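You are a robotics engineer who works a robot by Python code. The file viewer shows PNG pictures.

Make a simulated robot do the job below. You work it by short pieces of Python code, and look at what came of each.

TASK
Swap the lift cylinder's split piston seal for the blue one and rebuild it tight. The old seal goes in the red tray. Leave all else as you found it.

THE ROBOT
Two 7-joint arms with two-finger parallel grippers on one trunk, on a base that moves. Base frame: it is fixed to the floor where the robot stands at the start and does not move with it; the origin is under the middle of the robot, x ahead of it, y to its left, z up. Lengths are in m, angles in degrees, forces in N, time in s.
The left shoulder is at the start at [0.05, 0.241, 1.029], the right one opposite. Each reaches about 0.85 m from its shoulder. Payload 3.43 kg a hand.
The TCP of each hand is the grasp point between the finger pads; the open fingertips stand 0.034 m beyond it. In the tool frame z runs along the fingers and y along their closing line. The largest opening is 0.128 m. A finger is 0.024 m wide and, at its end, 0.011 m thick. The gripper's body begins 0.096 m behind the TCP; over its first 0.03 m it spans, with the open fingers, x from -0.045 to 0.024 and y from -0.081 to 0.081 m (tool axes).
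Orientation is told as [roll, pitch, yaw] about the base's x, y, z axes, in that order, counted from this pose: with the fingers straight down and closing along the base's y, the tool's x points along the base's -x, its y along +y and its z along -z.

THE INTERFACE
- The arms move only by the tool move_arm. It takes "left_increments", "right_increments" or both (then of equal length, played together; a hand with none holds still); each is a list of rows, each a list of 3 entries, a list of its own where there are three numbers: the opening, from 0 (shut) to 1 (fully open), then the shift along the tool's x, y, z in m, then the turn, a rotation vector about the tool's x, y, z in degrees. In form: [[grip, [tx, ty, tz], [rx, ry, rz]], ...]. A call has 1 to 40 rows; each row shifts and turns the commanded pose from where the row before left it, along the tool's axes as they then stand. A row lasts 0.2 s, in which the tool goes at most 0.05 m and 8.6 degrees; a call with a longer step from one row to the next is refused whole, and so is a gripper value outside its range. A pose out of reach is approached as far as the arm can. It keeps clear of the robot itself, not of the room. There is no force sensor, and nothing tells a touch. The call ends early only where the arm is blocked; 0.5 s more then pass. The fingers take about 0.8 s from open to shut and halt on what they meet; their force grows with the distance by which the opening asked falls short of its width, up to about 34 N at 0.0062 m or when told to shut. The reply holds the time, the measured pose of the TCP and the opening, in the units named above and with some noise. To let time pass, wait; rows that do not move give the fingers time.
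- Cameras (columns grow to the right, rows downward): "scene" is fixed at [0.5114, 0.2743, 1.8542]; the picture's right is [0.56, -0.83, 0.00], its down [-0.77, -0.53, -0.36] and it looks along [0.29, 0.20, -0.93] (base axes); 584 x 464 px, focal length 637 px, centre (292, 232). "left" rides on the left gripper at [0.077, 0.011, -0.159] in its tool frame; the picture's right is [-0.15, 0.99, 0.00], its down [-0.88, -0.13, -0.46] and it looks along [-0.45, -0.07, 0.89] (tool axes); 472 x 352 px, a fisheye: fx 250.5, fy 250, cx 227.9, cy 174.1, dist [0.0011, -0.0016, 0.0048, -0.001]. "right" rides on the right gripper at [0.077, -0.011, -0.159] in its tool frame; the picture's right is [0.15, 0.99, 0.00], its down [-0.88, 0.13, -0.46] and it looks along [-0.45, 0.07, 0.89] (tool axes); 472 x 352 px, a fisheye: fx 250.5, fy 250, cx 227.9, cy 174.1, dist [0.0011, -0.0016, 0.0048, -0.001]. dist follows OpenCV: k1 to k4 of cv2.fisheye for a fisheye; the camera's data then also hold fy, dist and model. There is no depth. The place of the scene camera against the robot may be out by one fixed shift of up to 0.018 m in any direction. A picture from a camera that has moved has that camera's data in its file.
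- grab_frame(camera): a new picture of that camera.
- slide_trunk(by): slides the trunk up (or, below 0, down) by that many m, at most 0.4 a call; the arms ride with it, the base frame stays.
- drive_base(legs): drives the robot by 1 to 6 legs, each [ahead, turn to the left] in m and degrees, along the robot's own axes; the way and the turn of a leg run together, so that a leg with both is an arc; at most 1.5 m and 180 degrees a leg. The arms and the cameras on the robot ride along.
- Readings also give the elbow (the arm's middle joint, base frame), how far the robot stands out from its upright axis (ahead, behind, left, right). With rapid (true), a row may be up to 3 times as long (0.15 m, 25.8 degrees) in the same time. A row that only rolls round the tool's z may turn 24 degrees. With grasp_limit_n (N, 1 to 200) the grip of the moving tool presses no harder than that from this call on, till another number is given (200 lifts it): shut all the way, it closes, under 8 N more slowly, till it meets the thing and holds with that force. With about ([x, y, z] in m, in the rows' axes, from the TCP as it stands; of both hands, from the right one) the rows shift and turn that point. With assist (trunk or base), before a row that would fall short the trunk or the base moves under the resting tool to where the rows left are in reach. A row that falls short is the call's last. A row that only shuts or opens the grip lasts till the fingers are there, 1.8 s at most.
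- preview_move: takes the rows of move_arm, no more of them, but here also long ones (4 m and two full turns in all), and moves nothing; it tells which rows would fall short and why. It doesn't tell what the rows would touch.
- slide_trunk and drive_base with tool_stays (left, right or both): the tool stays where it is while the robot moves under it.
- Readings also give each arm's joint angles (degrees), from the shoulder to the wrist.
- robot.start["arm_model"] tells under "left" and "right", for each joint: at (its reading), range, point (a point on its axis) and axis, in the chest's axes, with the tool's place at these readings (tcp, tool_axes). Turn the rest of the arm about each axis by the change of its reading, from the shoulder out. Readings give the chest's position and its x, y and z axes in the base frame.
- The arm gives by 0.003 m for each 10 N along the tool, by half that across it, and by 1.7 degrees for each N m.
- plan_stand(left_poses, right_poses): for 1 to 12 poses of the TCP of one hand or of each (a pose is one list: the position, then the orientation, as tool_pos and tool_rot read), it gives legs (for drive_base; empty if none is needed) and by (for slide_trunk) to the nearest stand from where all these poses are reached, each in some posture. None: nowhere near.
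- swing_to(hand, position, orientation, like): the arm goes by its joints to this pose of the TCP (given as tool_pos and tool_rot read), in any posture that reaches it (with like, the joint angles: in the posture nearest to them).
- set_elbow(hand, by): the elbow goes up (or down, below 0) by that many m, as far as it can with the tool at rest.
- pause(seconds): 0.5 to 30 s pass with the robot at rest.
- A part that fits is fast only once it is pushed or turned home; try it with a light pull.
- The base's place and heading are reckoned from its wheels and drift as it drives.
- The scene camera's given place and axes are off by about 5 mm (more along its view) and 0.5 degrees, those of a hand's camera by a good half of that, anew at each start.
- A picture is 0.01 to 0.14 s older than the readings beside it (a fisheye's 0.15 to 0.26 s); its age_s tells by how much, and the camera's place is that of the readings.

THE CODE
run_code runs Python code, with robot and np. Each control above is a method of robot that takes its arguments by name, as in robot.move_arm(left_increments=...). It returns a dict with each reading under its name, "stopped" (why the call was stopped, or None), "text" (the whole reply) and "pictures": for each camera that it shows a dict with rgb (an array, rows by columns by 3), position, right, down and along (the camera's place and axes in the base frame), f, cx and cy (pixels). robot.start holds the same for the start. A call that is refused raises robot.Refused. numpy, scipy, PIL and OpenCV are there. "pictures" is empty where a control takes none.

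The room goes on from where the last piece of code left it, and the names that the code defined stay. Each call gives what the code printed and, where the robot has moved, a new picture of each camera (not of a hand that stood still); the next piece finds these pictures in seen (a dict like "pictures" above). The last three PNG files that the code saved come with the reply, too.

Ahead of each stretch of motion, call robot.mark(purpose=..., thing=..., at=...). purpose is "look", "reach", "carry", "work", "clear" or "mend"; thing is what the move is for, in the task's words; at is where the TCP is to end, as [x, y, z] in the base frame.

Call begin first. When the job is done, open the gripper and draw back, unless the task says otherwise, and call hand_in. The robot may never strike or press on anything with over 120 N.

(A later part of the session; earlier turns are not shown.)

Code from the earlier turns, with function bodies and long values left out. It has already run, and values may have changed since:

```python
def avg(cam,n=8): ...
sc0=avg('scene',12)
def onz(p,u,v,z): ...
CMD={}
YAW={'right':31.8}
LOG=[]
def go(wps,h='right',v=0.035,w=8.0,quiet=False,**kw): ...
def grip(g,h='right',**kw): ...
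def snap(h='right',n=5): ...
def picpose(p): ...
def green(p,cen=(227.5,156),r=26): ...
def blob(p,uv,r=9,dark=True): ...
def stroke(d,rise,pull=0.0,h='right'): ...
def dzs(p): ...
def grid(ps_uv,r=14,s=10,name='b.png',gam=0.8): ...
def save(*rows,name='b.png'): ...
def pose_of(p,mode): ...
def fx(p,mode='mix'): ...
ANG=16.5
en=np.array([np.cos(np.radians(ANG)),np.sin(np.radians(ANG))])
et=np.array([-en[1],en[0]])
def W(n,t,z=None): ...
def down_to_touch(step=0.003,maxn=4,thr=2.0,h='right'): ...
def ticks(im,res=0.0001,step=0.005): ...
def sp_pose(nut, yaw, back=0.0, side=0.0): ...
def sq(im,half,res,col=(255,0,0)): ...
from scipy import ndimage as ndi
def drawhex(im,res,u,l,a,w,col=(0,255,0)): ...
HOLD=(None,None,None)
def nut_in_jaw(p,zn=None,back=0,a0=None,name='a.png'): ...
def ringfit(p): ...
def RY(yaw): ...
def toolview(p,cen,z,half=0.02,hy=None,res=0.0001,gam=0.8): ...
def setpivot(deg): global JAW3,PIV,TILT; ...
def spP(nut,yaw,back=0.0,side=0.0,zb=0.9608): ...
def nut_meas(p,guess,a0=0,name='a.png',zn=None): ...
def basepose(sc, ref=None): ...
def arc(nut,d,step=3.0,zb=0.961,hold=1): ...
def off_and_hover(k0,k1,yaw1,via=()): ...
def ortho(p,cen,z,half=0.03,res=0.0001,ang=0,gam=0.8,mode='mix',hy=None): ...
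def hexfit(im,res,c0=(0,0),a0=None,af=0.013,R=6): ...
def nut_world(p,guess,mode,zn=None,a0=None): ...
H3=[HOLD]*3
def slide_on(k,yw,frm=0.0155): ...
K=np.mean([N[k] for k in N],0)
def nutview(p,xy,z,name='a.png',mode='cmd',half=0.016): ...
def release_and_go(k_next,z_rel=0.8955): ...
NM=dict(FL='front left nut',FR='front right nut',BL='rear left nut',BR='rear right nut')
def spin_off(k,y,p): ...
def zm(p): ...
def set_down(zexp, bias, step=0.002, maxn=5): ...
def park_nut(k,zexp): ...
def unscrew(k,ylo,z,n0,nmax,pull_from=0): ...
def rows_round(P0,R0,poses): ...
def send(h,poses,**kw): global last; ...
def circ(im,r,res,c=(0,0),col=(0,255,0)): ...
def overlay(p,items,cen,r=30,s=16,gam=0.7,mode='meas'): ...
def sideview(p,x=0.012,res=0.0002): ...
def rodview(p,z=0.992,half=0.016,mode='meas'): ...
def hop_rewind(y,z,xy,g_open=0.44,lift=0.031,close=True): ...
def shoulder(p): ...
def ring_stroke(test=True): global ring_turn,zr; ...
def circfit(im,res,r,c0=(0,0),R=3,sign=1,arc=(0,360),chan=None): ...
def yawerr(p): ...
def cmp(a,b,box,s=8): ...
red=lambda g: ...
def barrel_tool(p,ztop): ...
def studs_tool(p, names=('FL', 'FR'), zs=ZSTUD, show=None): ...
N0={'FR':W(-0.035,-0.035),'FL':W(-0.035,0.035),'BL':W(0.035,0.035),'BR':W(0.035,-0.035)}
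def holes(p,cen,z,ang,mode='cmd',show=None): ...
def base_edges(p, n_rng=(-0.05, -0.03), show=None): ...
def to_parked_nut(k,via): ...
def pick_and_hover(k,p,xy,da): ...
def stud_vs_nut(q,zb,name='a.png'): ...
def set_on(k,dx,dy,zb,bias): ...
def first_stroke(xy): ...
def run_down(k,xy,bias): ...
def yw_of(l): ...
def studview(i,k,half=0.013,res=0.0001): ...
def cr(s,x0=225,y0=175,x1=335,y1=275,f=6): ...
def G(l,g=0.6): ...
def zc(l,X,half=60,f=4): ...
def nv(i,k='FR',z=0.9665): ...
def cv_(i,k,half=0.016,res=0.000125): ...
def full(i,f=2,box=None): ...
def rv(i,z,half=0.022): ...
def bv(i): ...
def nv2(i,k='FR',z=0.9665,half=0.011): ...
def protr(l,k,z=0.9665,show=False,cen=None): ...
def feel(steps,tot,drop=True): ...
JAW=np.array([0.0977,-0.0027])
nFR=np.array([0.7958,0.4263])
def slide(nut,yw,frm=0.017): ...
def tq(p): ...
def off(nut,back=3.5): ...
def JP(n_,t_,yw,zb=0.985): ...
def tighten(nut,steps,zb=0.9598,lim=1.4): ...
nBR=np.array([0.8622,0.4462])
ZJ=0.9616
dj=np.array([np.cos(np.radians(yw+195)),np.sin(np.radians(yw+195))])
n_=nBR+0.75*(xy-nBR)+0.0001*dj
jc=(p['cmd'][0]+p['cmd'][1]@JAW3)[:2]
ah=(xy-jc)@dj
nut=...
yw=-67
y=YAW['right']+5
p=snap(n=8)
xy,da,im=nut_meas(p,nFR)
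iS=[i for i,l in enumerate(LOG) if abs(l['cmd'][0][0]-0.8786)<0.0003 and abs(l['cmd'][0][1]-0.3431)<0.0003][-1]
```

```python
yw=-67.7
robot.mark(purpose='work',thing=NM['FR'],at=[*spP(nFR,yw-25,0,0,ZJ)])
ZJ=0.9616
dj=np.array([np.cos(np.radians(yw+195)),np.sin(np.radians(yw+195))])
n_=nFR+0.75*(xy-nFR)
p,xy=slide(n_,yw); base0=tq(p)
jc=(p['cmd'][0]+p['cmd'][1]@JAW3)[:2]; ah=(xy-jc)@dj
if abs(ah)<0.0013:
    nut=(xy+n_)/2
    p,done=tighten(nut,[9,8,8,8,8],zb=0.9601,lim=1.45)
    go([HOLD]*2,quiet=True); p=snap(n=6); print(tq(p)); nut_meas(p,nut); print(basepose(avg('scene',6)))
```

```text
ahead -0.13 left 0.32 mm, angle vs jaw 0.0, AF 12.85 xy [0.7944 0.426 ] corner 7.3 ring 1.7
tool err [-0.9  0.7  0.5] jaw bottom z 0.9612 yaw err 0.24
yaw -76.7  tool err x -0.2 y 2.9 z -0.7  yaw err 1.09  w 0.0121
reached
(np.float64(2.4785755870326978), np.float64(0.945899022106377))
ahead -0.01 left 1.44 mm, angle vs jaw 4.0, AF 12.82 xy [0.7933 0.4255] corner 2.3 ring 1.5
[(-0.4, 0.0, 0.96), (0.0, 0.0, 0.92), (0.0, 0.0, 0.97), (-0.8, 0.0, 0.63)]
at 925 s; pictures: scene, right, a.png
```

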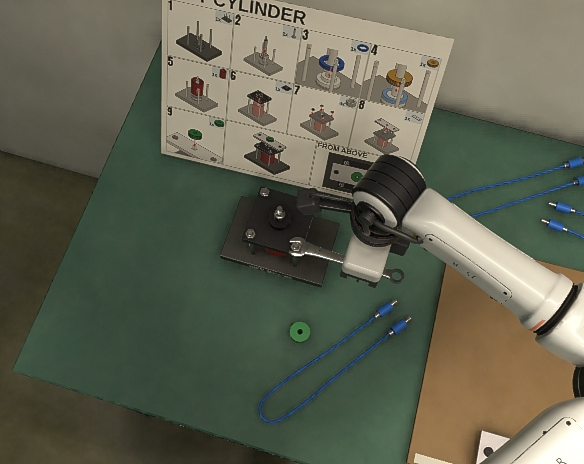

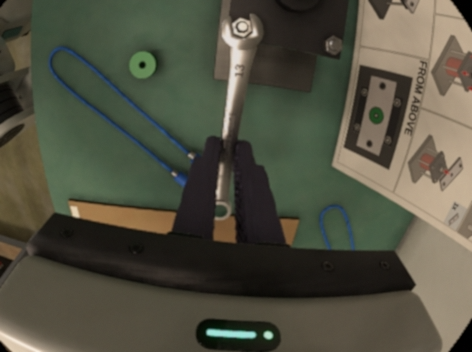

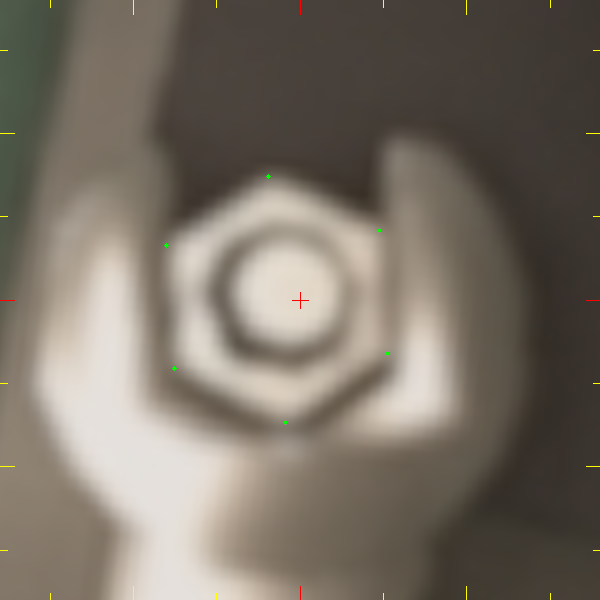

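```python
p=arc(nut,-14,step=3.5,zb=0.9601,hold=3); p=snap(n=6); print(tq(p)); nut_meas(p,nut); print(basepose(avg('scene',6)))
save(full(avg('scene',6),2),name='b.png')
```

```text
yaw -90.7  tool err x -0.1 y 1.8 z 0.0  yaw err 1.20  w 0.0121
(np.float64(1.8419884485397446), np.float64(1.1991792257663327))
ahead -0.07 left 1.66 mm, angle vs jaw 4.5, AF 12.82 xy [0.793  0.4256] corner 48.8 ring 1.1
[(0.0, 0.0, 0.94), (-4.2, 0.0, 0.73), (-3.2, 8.0, 0.57), (-1.8, 0.0, 0.66)]
at 927 s; pictures: scene, right, a.png, b.png
```

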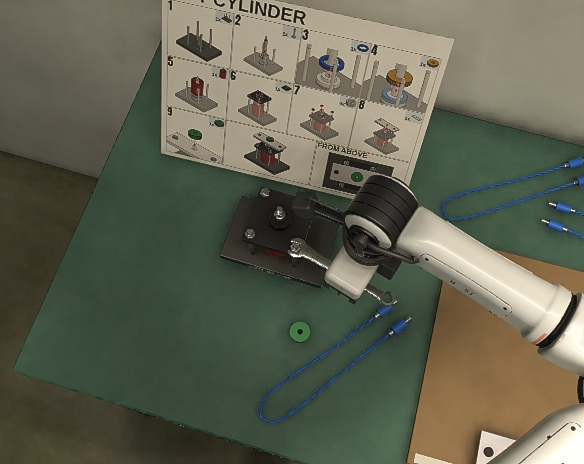

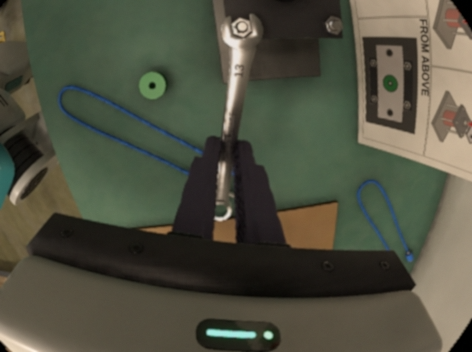

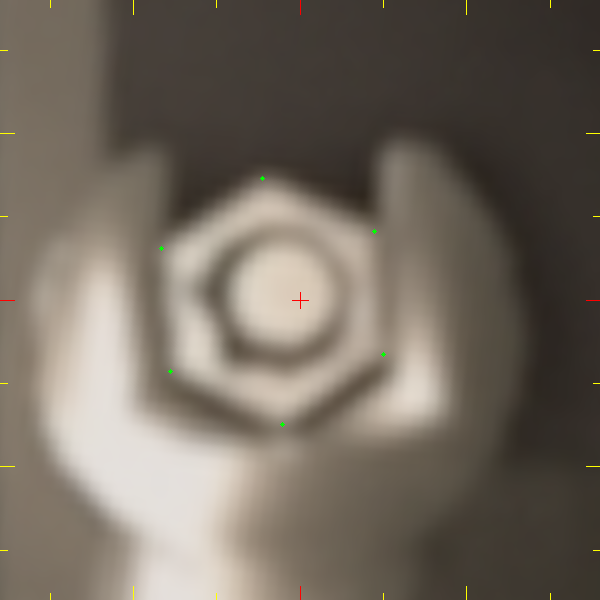

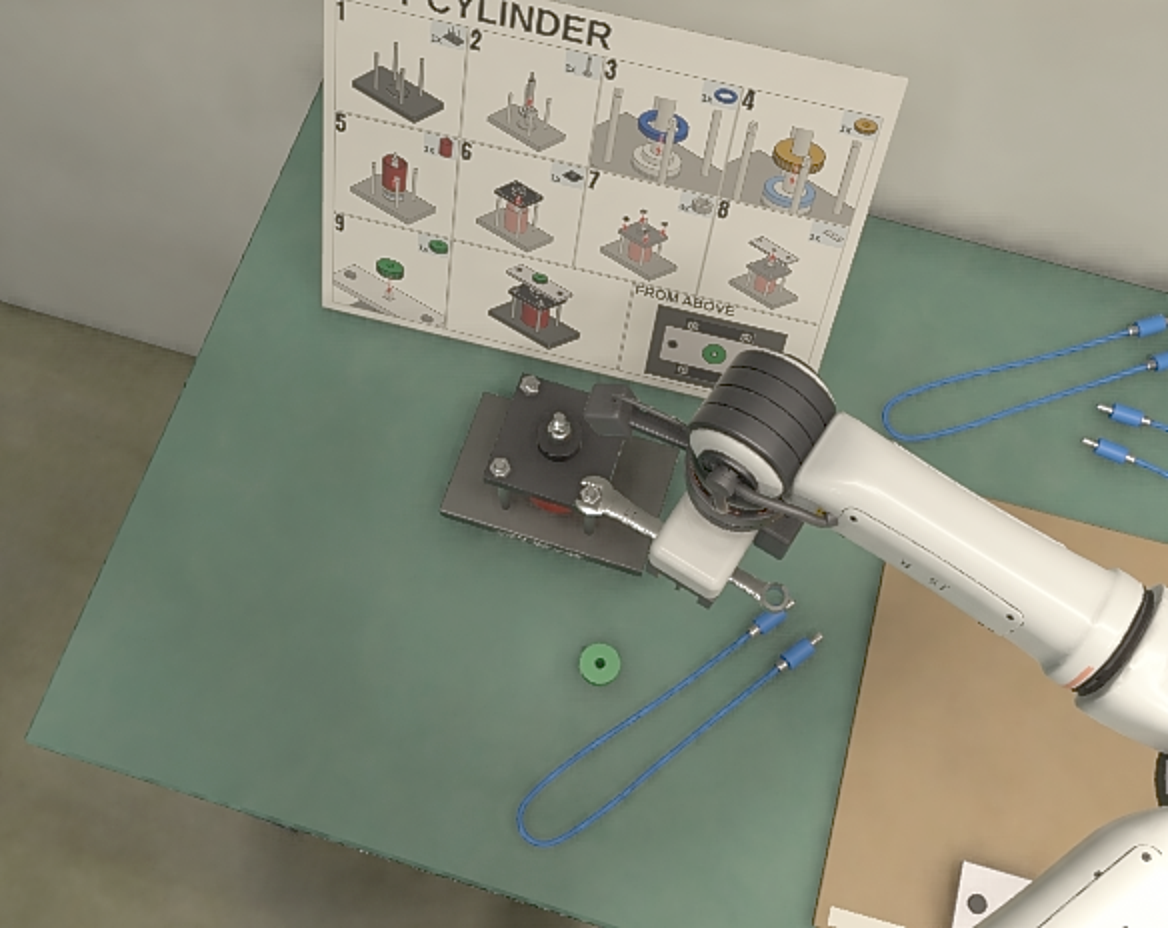

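```python
S0=np.array([0.852,-0.1185])
robot.mark(purpose='carry',thing='spanner',at=[*S0,0.903])
nut=np.array([0.7938,0.4258])
go(off(nut,5.0)+[([0.835,0.22,1.02],-100,0),([0.85,-0.06,0.99],-152,0),([*S0,0.95],-160.2,0),([*S0,0.915],-160.2,0,0.015)]+H3)
p=snap(n=6)
save(np.hstack([full(LOG[29],1),full(p,1),full(LOG[28],1)]),name='a.png')
sc=avg('scene',8); print(basepose(sc)); save(np.hstack([cr(sc0,210,175,345,295,5),cr(sc,210,175,345,295,5)]),name='b.png')
```

```text
t 932.0 cmd [ 0.852  -0.1185  0.915 ] -160.2 err mm [ 2.7 -1.1 -1.6] deg [ 0.12 -0.19  0.52] w 0.012 q [101.3, 130.0, -101.9, 90.1, -97.1, 86.7, -10.0]
[(0.0, 0.0, 0.96), (-0.8, 1.0, 0.97), (0.0, 1.0, 0.98), (-1.8, 0.0, 0.69)]
at 932 s; pictures: scene, right, a.png, b.png
```

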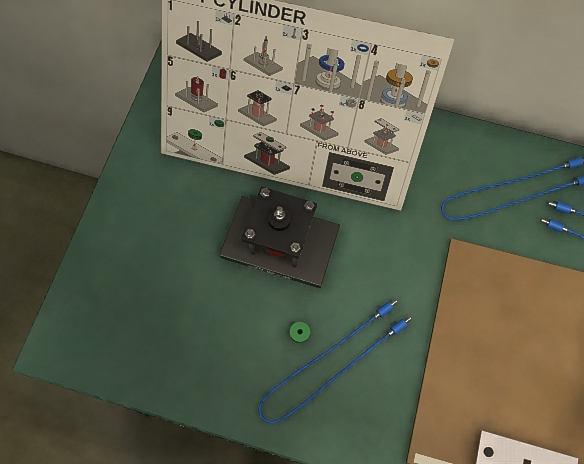

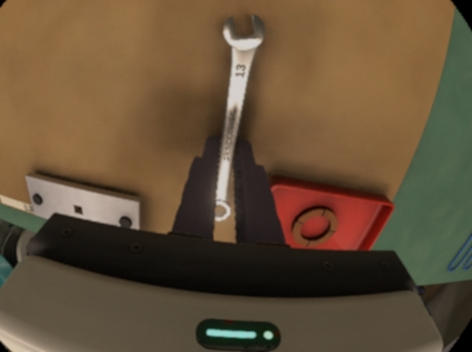

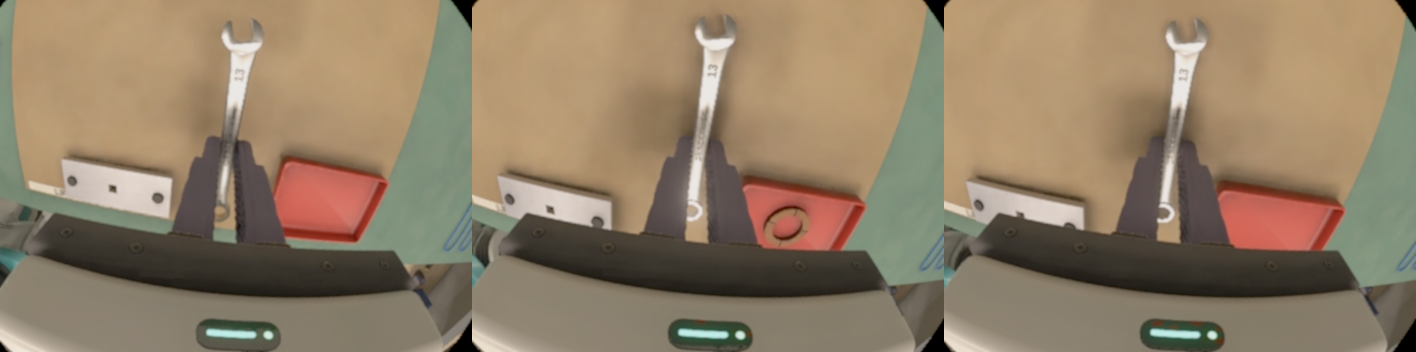

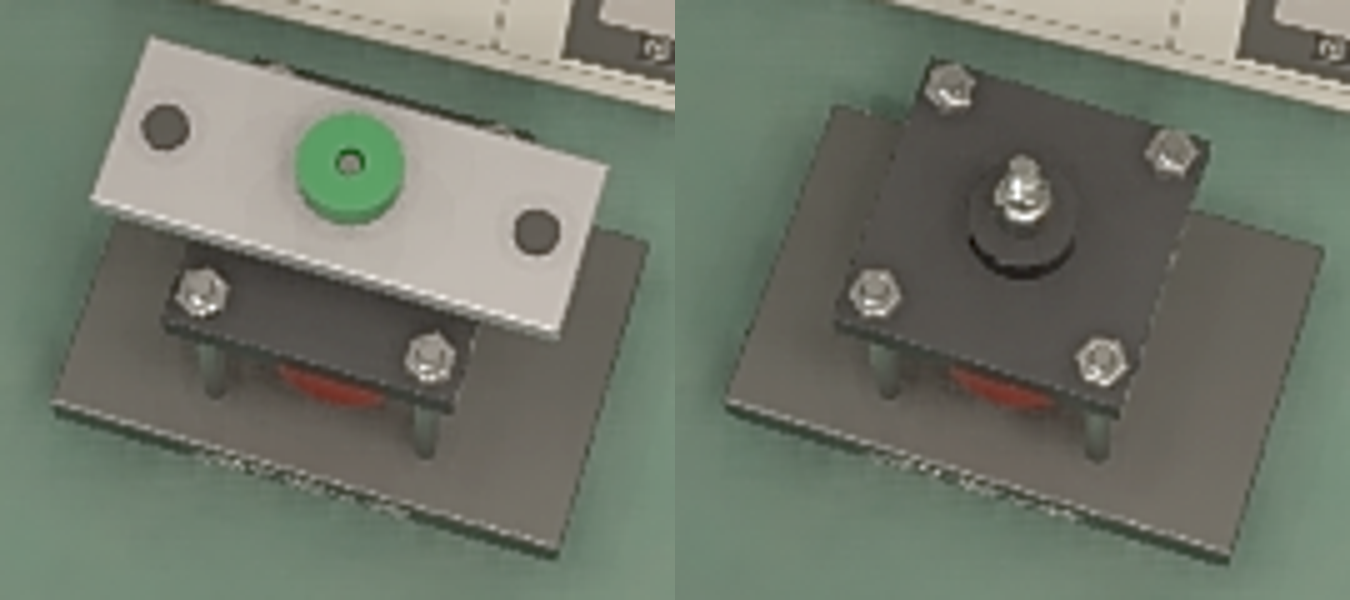

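```python
go([([*S0,0.9025],None,0,0.005),HOLD]); a=snap(n=1); print(zm(a))
if zm(a)>0.9038:
    go([([*S0,0.9025-(zm(a)-0.9025)],None,0,0.003),HOLD]); a=snap(n=1); print(zm(a))
robot.mark(purpose='clear',thing='spanner',at=[*S0,0.94])
grip(0.25)
PL=np.array([0.728,-0.0095])
robot.mark(purpose='reach',thing='silver plate',at=[*PL,0.906])
go([([*S0,0.925],None,0.25,0.02),([0.82,-0.09,0.955],-140,0.45),([*PL,0.95],-75,0.62),([*PL,0.925],-72.5,0.62,0.015)]+H3,w=12)
p=snap(n=8)
save(np.hstack([full(LOG[23],1),full(p,1),full(LOG[18],1)]),name='a.png')
save(np.hstack([ticks(toolview(l,(0,0),z,half=0.05,hy=0.08,res=0.0002,gam=0.8),0.0002) for l,z in ((p,zm(p)-(0.906-0.024)),(LOG[21],0.024),(LOG[18],0.024))]),name='b.png')
for i in (17,18,19,20,21,22,23): print(i,np.round(LOG[i]['cmd'][0],4),round(zm(LOG[i]),4),LOG[i]['w'])
```

```text
t 933.0 cmd [ 0.852  -0.1185  0.9025] -160.2 err mm [ 2.6 -0.  -0.3] deg [ 0.16 -0.28  0.52] w 0.012 q [101.6, 129.9, -103.9, 89.9, -97.3, 84.9, -9.8]
0.9032137512242362
t 933.7 cmd [ 0.852  -0.1185  0.9025] -160.2 err mm [ 2.5 -0.  -0.3] deg [ 0.29 -0.34  0.52] w 0.0322 q [101.7, 129.9, -103.9, 89.9, -97.3, 84.9, -9.8]
t 936.8 cmd [ 0.728  -0.0095  0.925 ] -72.5 err mm [ 1.8 -1.1  0.9] deg [ 0.05 -0.32  0.42] w 0.0798 q [97.2, 145.6, -102.2, 129.9, -99.8, 87.3, -73.6]
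17 [0.8181 0.4737 1.06  ] 1.062 0.0795
18 [0.8181 0.4737 1.016 ] 1.0173 0.054
19 [0.8181 0.4737 1.022 ] 1.0226 0.054
20 [0.745 0.04  1.04 ] 1.0421 0.054
21 [ 0.728  -0.0065  0.92  ] 0.9204 0.054
22 [ 0.728  -0.0065  0.906 ] 0.9074 0.054
23 [ 0.728  -0.0065  0.903 ] 0.9075 0.054
at 937 s; pictures: scene, right, a.png, b.png
```

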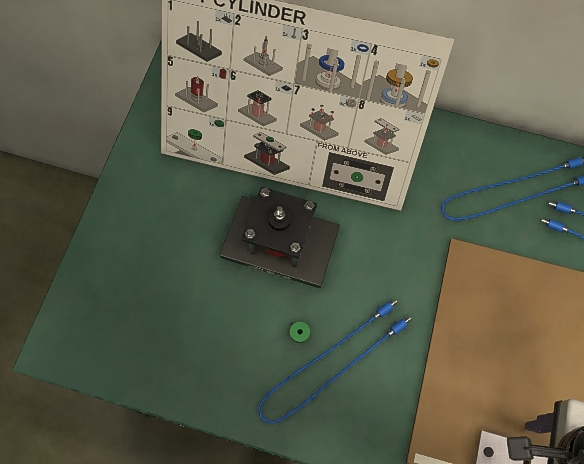

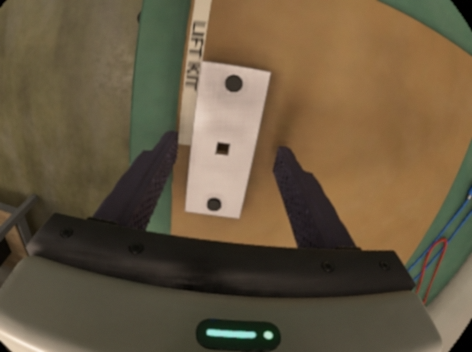

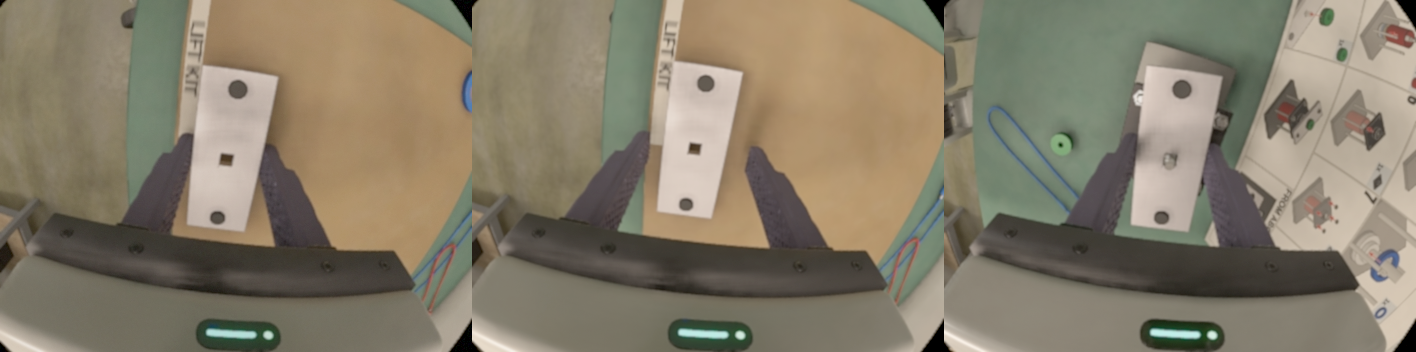

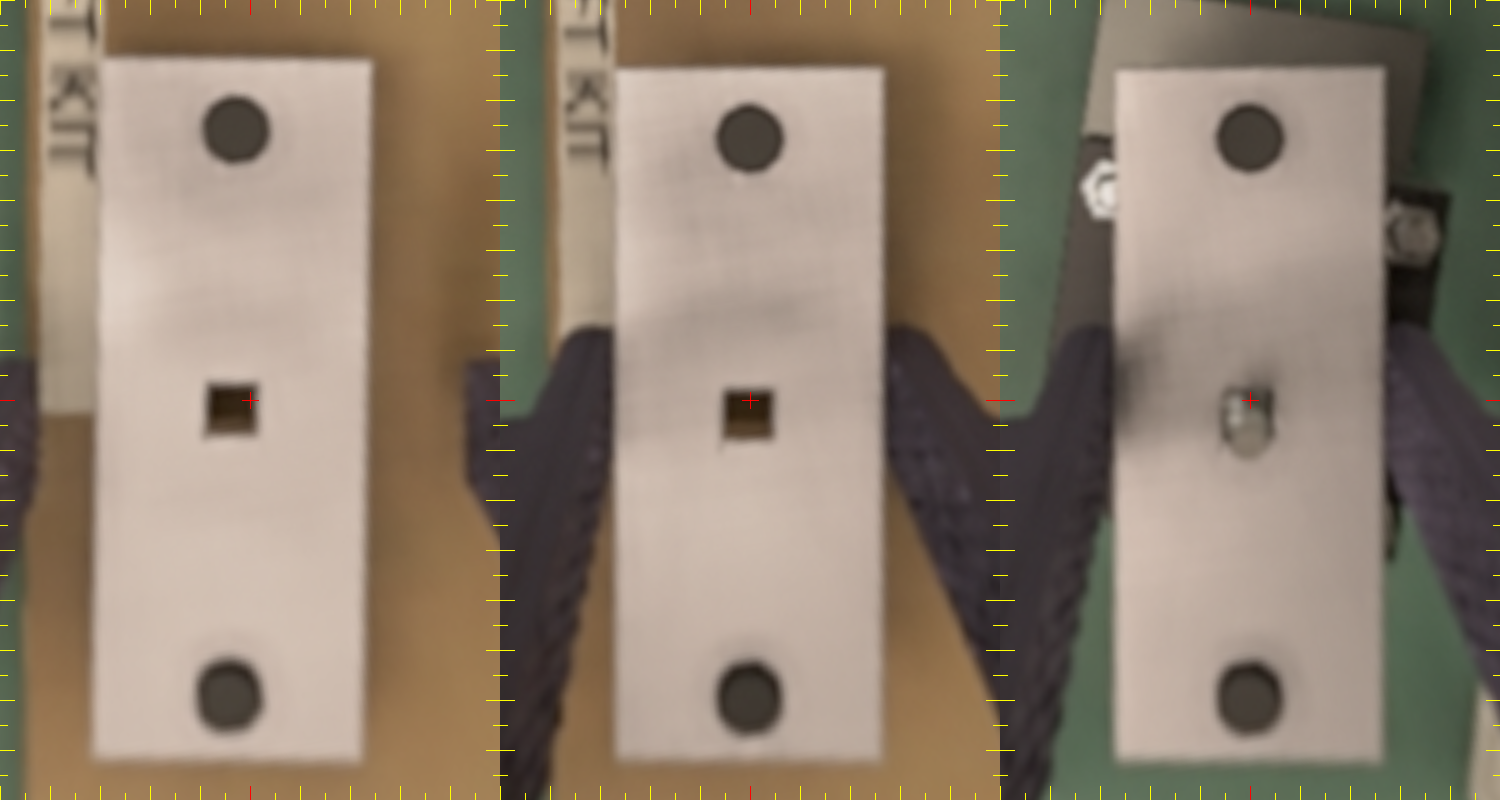

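```python
xy=CMD['right'][0][:2]+(CMD['right'][1]@np.array([-0.0015,-0.0033,0]))[:2]
go([([*xy,0.9065],-73.2,0.55,0.009),HOLD]); grip(0); a=snap(n=6); PLG=a; print(zm(a),a['w'])
assert 0.052<a['w']<0.056
K2=K+np.array([-0.0008,0.0])
robot.mark(purpose='carry',thing='silver plate',at=[*K2,1.017])
go([([*xy,0.935],None,0,0.02),([0.745,0.06,1.02],-75,0),([*(K2-0.16*et),1.05],-80,0),([*(K2-0.10*et),1.05],-80,0,0.02)]+H3)
p=snap(n=16); n=len(LOG)-1
im=ortho(p,K2,0.991,half=0.016,res=0.00005,ang=ANG,gam=1.0,mode='meas').astype(np.float32)
im=np.clip(im+1.2*(ndi.gaussian_filter(im,(6,6,0))-ndi.gaussian_filter(im,(24,24,0))),0,255).astype(np.uint8).copy()
save(np.hstack([ticks(im,0.00005,0.001),ticks(toolview(p,(0,0),0.024,half=0.016,res=0.00005,gam=0.9),0.00005,0.001)]),name='a.png')
```

```text
t 938.0 cmd [ 0.7252 -0.0119  0.9065] -73.2 err mm [ 1.6 -2.4 -0.7] deg [ 0.02 -0.22  0.22] w 0.0698 q [90.9, 144.7, -104.3, 129.2, -99.5, 79.7, -72.2]
t 939.0 cmd [ 0.7252 -0.0119  0.9065] -73.2 err mm [ 2.  -2.  -0.8] deg [-0.01 -0.13  0.22] w 0.0539 q [90.9, 144.5, -104.4, 129.2, -99.5, 79.7, -72.1]
0.9062615514281727 0.0539
t 943.3 cmd [0.8462 0.3738 1.05  ] -80 err mm [ 3.4 -1.3  1. ] deg [ 0.23 -0.39  0.22] w 0.0539 q [85.0, 63.3, -69.1, 96.6, -90.7, 106.2, -18.1]
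at 943 s; pictures: scene, right, a.png
```

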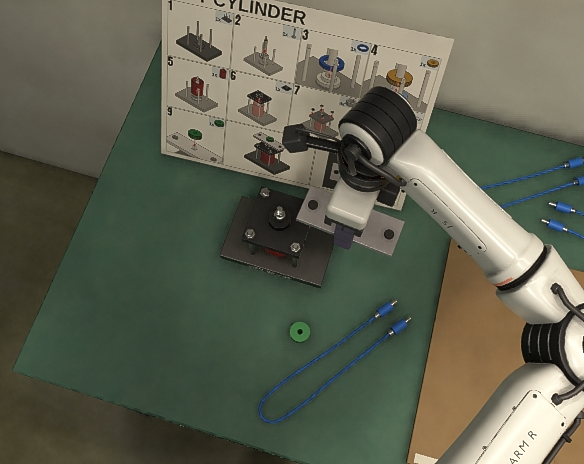

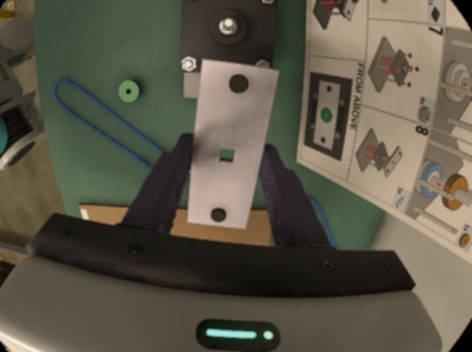

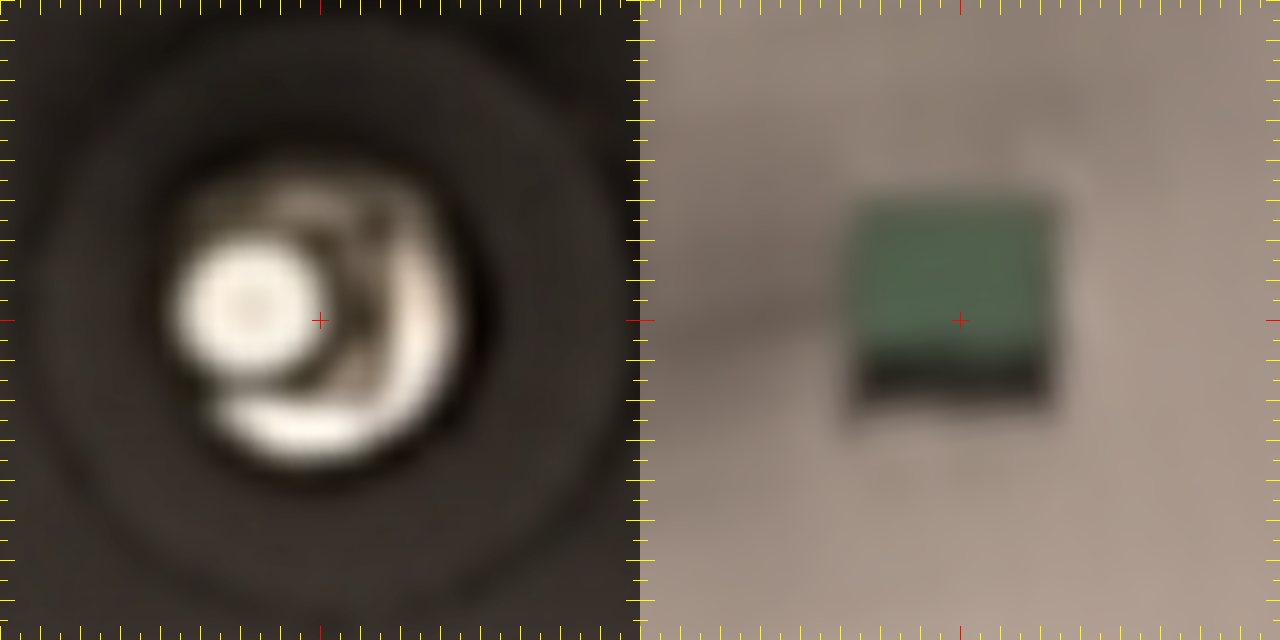

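```python
ROD=K2+0.0015*et+0.0006*en; yw=-79.5
xy=ROD-(RY(yw)@np.array([0.001,-0.0004,0]))[:2]-np.array([0.0008,0])
go([([*(xy-0.01*et),1.05],yw,0),([*xy,1.047],yw,0,0.01),([*xy,1.0355],yw,0,0.006)]+H3)
p=snap(n=10); print(zm(p),p['tcp'],picpose(p)[0])
def holeview(p,zs): 
    return np.hstack([ticks(toolview(p,(0,0),z,half=0.012,hy=0.014,res=0.00005,gam=0.8),0.00005,0.001) for z in zs])
save(holeview(p,(0.0232,zm(p)-1.004)),name='a.png')
```

```text
t 945.4 cmd [0.8177 0.4704 1.0355] -79.5 err mm [-1.  -1.3  0.5] deg [ 0.2  -0.19  0.12] w 0.0539 q [88.5, 47.3, -76.2, 87.6, -91.8, 102.3, -11.4]
1.0371576284222896 [0.8167 0.4691 1.036 ] [0.8165 0.469  1.0383]
at 945 s; pictures: scene, right, a.png
```

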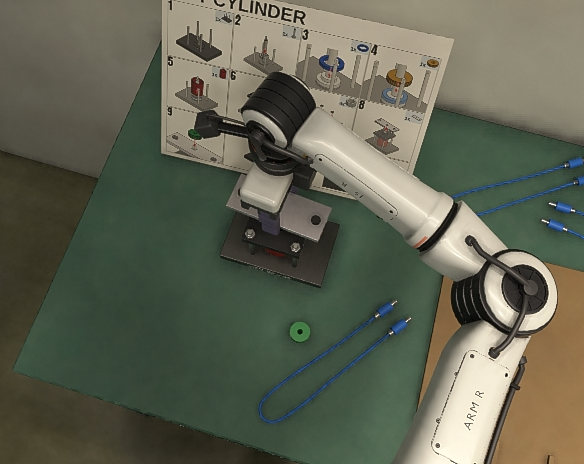

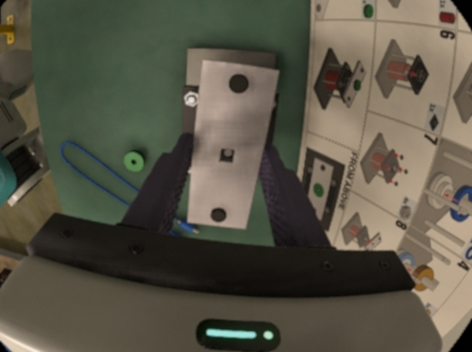

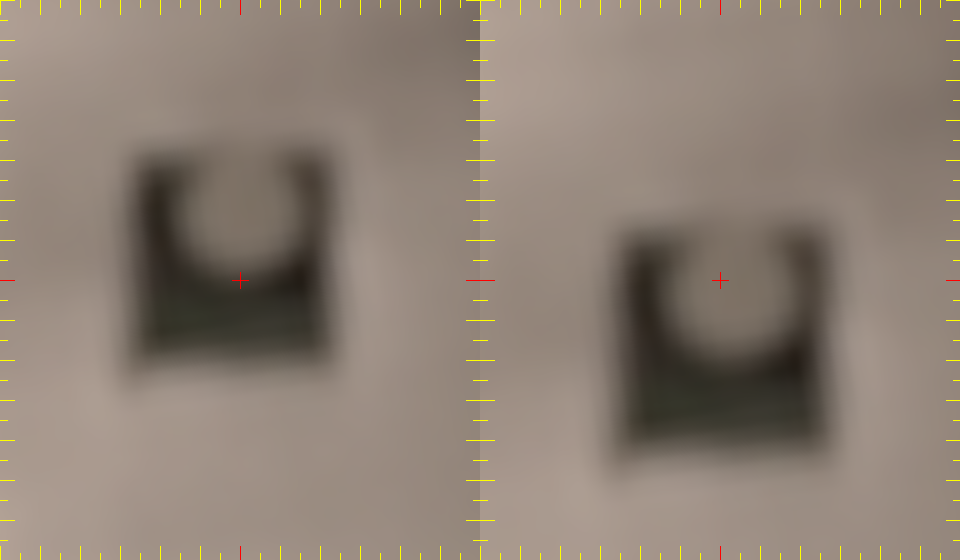

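```python
xy=CMD['right'][0][:2]+(CMD['right'][1]@np.array([-0.0019,0.0007,0]))[:2]
robot.mark(purpose='work',thing='silver plate',at=[*xy,1.015])
go([([*xy,1.0345],yw,0,0.002),([*xy,1.0215],yw,0,0.003)]+H3)
p=snap(n=10); print(zm(p),p['tcp'],picpose(p)[0])
save(holeview(p,(0.0232,zm(p)-1.004)),name='a.png')
```

```text
t 947.5 cmd [0.8187 0.4686 1.0215] -79.5 err mm [-0.5 -1.1  1.2] deg [ 0.2  -0.19  0.32] w 0.0539 q [87.1, 47.8, -76.7, 88.1, -92.6, 100.9, -11.6]
1.0234334947522892 [0.8182 0.4675 1.0227] [0.8168 0.468  1.0242]
at 948 s; pictures: scene, right, a.png
```

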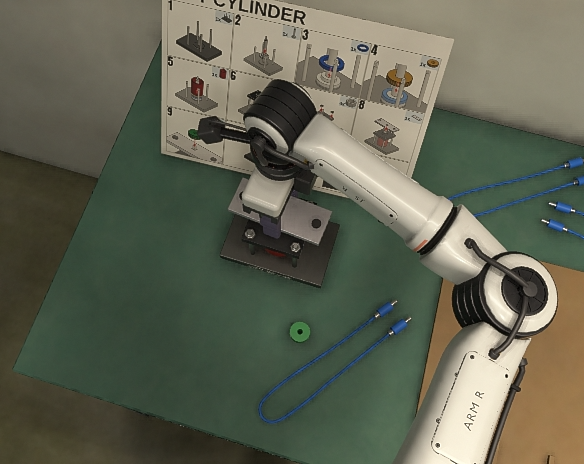

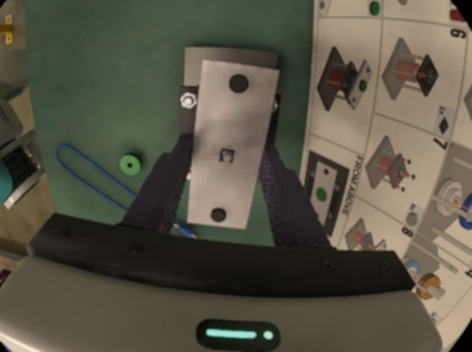

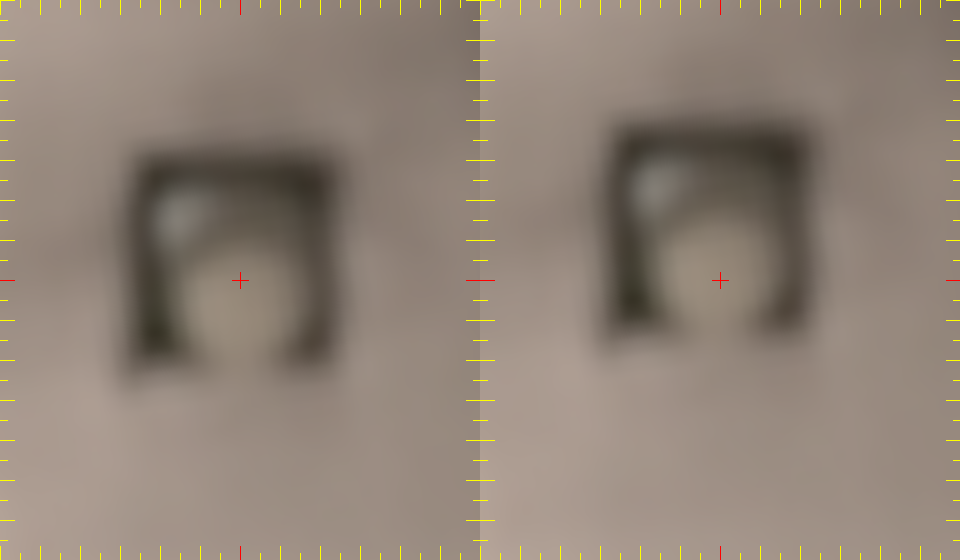

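```python
xy=CMD['right'][0][:2]+(CMD['right'][1]@np.array([-0.0005,0.0002,0]))[:2]
go([([*xy,1.0205],yw,0,0.002),([*xy,1.0118],yw,0,0.002)]+H3)
p=snap(n=10); print(zm(p),p['tcp'],picpose(p)[0])
save(holeview(p,(0.0232,)),holeview(LOG[18],(0.0245,)),name='a.png')
save(np.hstack([holeview(p,(0.0232,)),holeview(LOG[18],(0.0245,))]),name='a.png')
```

```text
t 949.4 cmd [0.819  0.4682 1.0118] -79.5 err mm [-1.2 -0.8  4.9] deg [ 0.21 -0.29  0.32] w 0.0539 q [86.3, 47.9, -76.9, 88.2, -93.0, 100.0, -11.7]
1.0165777093739747 [0.8178 0.4674 1.0167] [0.8174 0.4683 1.0165]
at 949 s; pictures: scene, right, a.png
```

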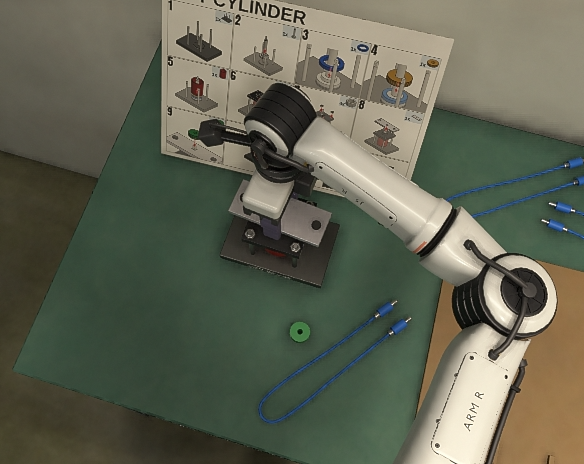

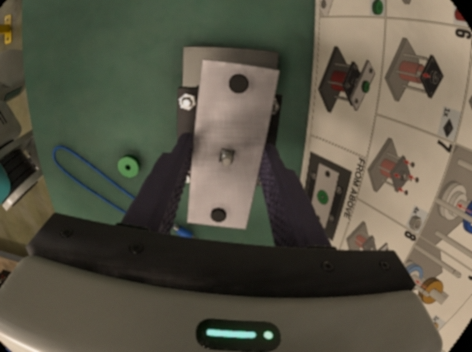

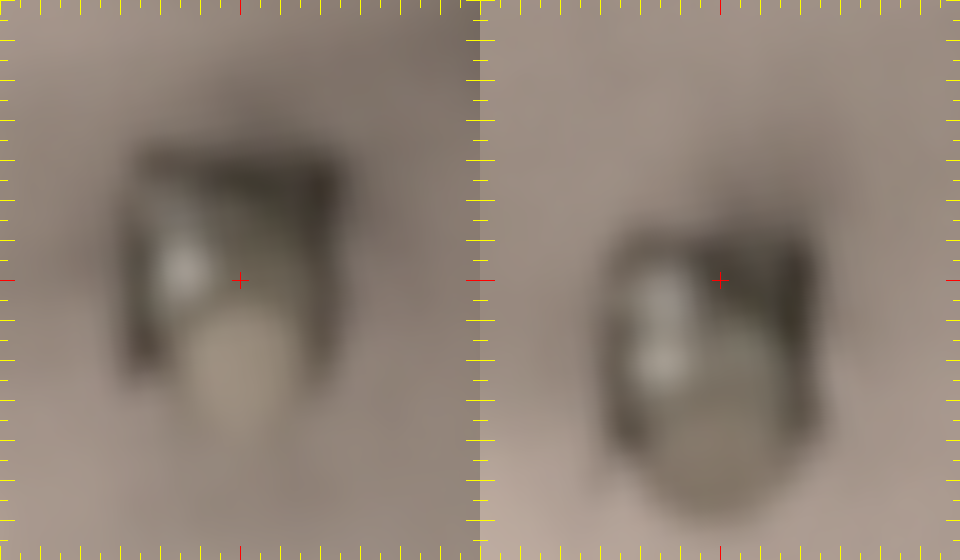

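```python
RODxy=(pose_of(p,'meas')[0]+pose_of(p,'meas')[1]@np.array([0.0011,-0.0004,0]))[:2]; print('rod',RODxy)
for i in (2,3,4,9,10,11,12,13,14,15,16): print(i,np.round(LOG[i]['cmd'][0],4),round(yw_of(LOG[i])),round(zm(LOG[i]),4),LOG[i]['w'],round(yawerr(LOG[i]),2))
KP=np.array([0.7098,0.3605])
print(onz(fx(LOG[-40],'meas'),0,0,0.88) is not None)
robot.mark(purpose='clear',thing='silver plate',at=[*xy,1.05])
go([([*xy,1.0148],yw,0)],quiet=True); grip(0.56)
robot.mark(purpose='reach',thing='green knob',at=[*KP,0.898])
go([([*xy,1.046],yw,0.56,0.02),([*(xy-0.03*en-0.02*et),1.052],-65,0.5),([*(KP+0.01*en+0.015*et),1.01],10,0.42),([*KP,0.95],40,0.4),([*KP,0.922],46.5,0.4,0.015)]+H3,w=16)
p=snap(n=8)
im=toolview(p,(0,0),zm(p)-0.8725,half=0.025,res=0.0001,gam=0.8)
save(np.hstack([ticks(im,0.0001),ticks(toolview(LOG[14],(0,0),0.025,half=0.025,res=0.0001,gam=0.8),0.0001)]),name='a.png')
```

```text
rod [0.8173 0.4694]
2 [0.8166 0.4717 1.062 ] 92 1.0623 0.07 -0.3
3 [0.8181 0.4737 1.0285] 92 1.0293 0.0302 -0.19
4 [0.8181 0.4737 1.0285] 122 1.0286 0.0302 0.15
9 [0.8181 0.4737 1.0353] 55 1.0323 0.0304 -0.03
10 [0.8181 0.4737 1.0349] 55 1.0332 0.0305 0.09
11 [0.8181 0.4737 1.036 ] 55 1.0339 0.0307 0.2
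12 [0.8181 0.4737 1.0371] 55 1.0392 0.0309 -0.07
13 [0.8181 0.4737 1.052 ] 55 1.0542 0.0309 -0.03
14 [0.71   0.3634 0.899 ] -10 0.9002 0.0309 -0.02
15 [0.71   0.3634 0.896 ] -10 0.8985 0.0309 0.01
16 [0.71   0.3634 0.896 ] -10 0.8985 0.0309 0.01
True
t 950.7 cmd [0.819  0.4682 1.0148] -79.5 err mm [-1.  -0.9  1. ] deg [ 0.21 -0.29  0.32] w 0.072 q [86.3, 48.0, -76.9, 88.4, -93.0, 100.1, -11.5]
t 954.1 cmd [0.7098 0.3605 0.922 ] 46.5 err mm [ 0.6  0.5 -0.5] deg [ 0.32 -0.23  0.42] w 0.0509 q [74.6, 66.5, -82.5, 125.2, -99.1, 87.8, -119.1]
at 954 s; pictures: scene, right, a.png
```

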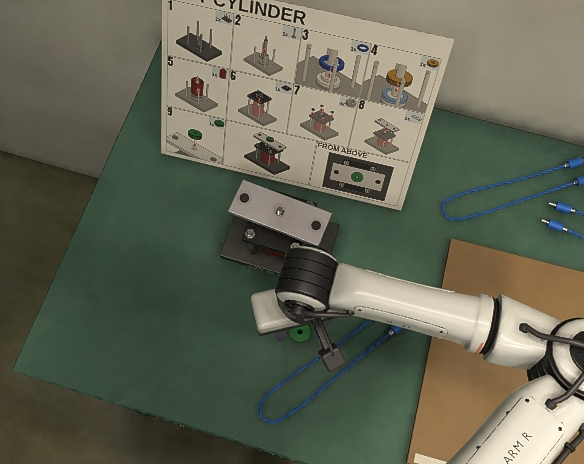

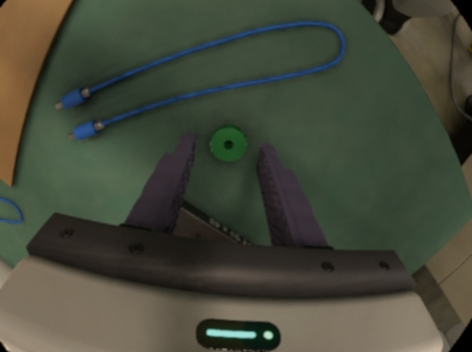

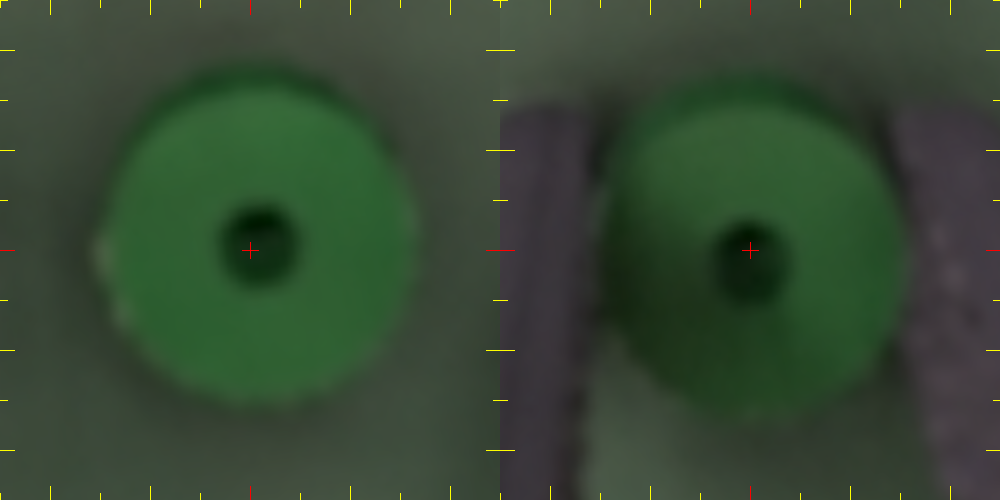

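```python
xy=CMD['right'][0][:2]+(CMD['right'][1]@np.array([0.0004,0.0009,0]))[:2]
go([([*xy,0.8965],46.5,0.33,0.01),HOLD]); grip(0); a=snap(n=6); zb=zm(a)-0.8605; print(zm(a),zb,a['w'])
assert 0.029<a['w']<0.032
robot.mark(purpose='carry',thing='green knob',at=[*RODxy,1.045])
go([([*xy,0.925],None,0,0.025),([*(xy+0.005*en),1.02],50,0),([*(RODxy-0.04*en-0.03*et),1.075],57,0),([*RODxy,1.08],60,0,0.02)]+H3)
p=snap(n=10); print(zm(p),p['tcp'],picpose(p)[0]); KH1=p
save(np.hstack([ticks(toolview(p,(0,0),z,half=0.02,hy=0.024,res=0.00008,gam=0.7),0.00008,0.001) for z in (zb-0.012,zm(p)-1.004)]),name='a.png')
```

```text
t 955.5 cmd [0.7089 0.3608 0.8965] 46.5 err mm [ 0.8 -2.   0.8] deg [ 0.18 -0.24  0.22] w 0.048 q [71.5, 66.4, -84.2, 124.7, -102.7, 84.9, -119.1]
t 956.5 cmd [0.7089 0.3608 0.8965] 46.5 err mm [ 0.9 -2.   0.6] deg [ 0.11 -0.17  0.22] w 0.0304 q [71.5, 66.4, -84.2, 124.7, -102.7, 84.9, -119.1]
0.896825834417219 0.03632583441721893 0.0304
t 959.6 cmd [0.8173 0.4694 1.08  ] 60 err mm [ 0.1 -0.9  1. ] deg [ 0.55 -0.02  0.42] w 0.0304 q [95.3, 46.3, -77.7, 85.3, -87.6, 106.0, -151.4]
1.0815081460781066 [0.8174 0.4685 1.081 ] [0.8169 0.4675 1.082 ]
at 960 s; pictures: scene, right, a.png
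```

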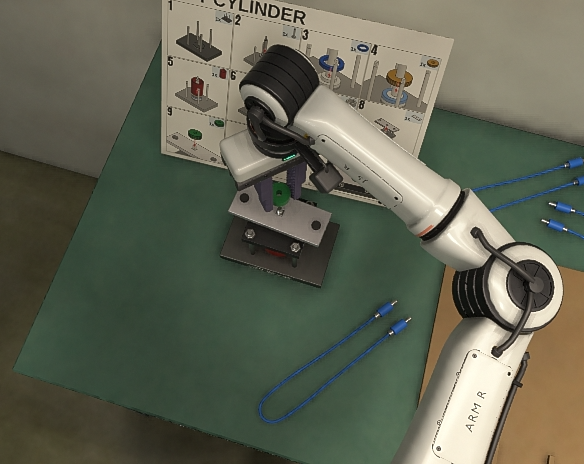

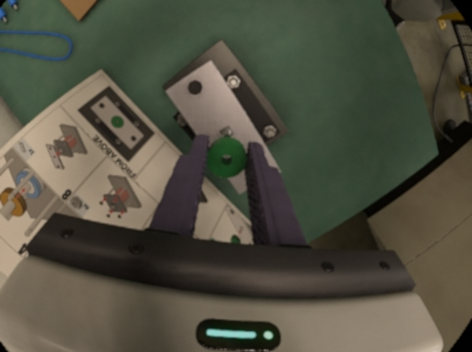

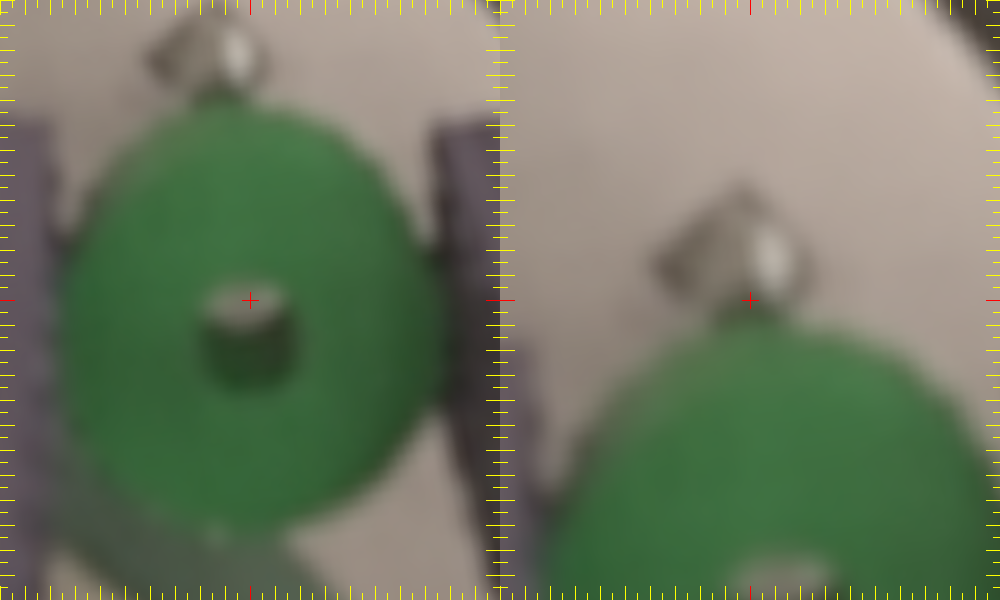

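```python
KOFF=np.array([-0.003,-0.0001,0])
target=pose_of(p,'meas')[0][:2]+(RY(60)@np.array([0.0018,0.0001,0]))[:2]; print('target (meas frame)',target,'axis',target+(RY(60)@KOFF)[:2])
xy=target+[0.0002,0.0004]
go([([*xy,1.055],60,0,0.015),([*xy,1.0425],60,0,0.006)]+H3)
p=snap(n=10); print(zm(p),pose_of(p,'meas')[0])
save(np.hstack([ticks(toolview(p,(-0.003,0),z,half=0.01,hy=0.012,res=0.00004,gam=0.6),0.00004,0.001) for z in (zb-0.012,zm(p)-1.004)]),name='a.png')
```

```text
target (meas frame) [0.8165 0.467 ] axis [0.8181 0.4696]
t 961.3 cmd [0.8167 0.4674 1.0425] 60 err mm [-1.2 -0.   1.8] deg [ 0.32 -0.01  0.52] w 0.0304 q [91.3, 47.7, -78.7, 87.8, -89.6, 101.9, -150.9]
1.0441575482015983 [0.8164 0.4678 1.0433]
at 961 s; pictures: scene, right, a.png
```

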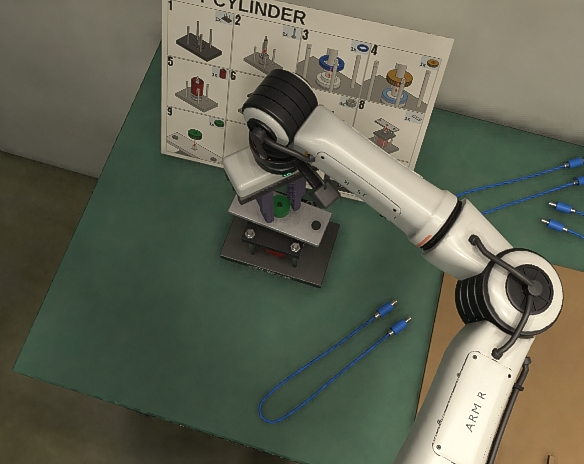

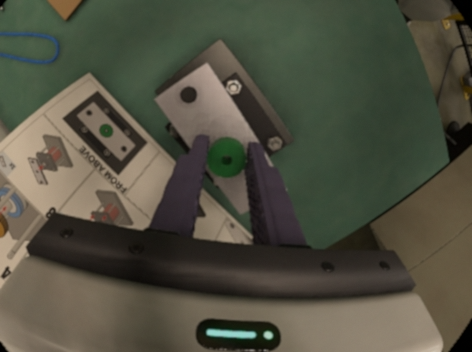

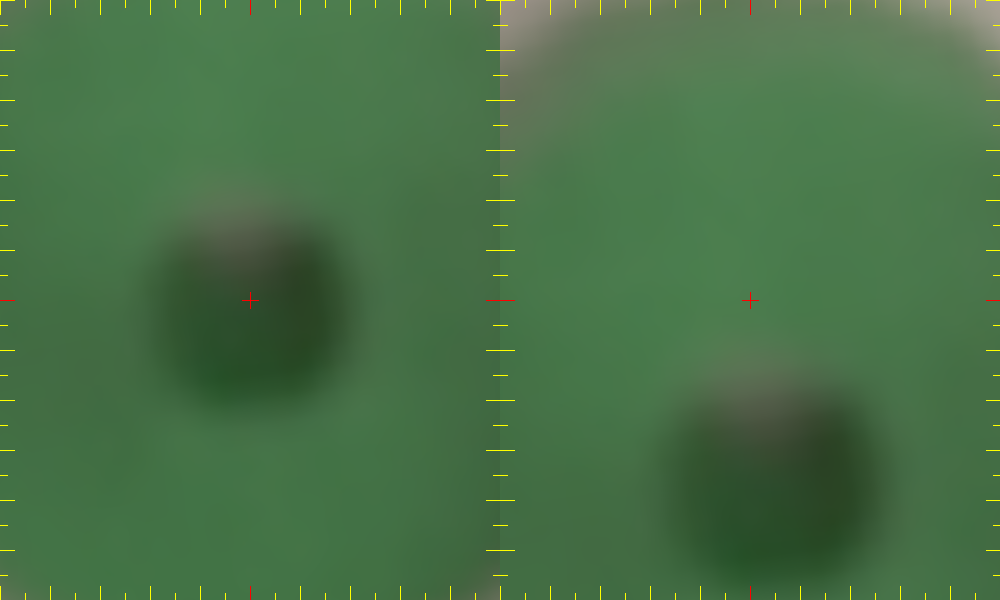

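```python
xy=xy+[-0.0002,-0.0007]
robot.mark(purpose='work',thing='green knob',at=[*xy,1.033])
go([([*xy,1.0405],60,0,0.002),([*xy,1.0302],60,0,0.0025)]+H3)
p=snap(n=10); print('knob bottom',zm(p)-zb,pose_of(p,'meas')[0],p['w'])
save(np.hstack([ticks(toolview(p,(-0.003,0),z,half=0.02,hy=0.02,res=0.00008,gam=0.6),0.00008,0.001) for z in (zb-0.012,)]),name='a.png')
```

```text
t 963.4 cmd [0.8165 0.4667 1.0302] 60 err mm [0.4 0.1 5.3] deg [ 0.45 -0.19  0.42] w 0.0304 q [90.4, 48.1, -78.9, 88.0, -90.1, 100.9, -151.1]
knob bottom 0.9994718216982449 [0.8172 0.4668 1.0349] 0.0304
at 963 s; pictures: scene, right, a.png
```

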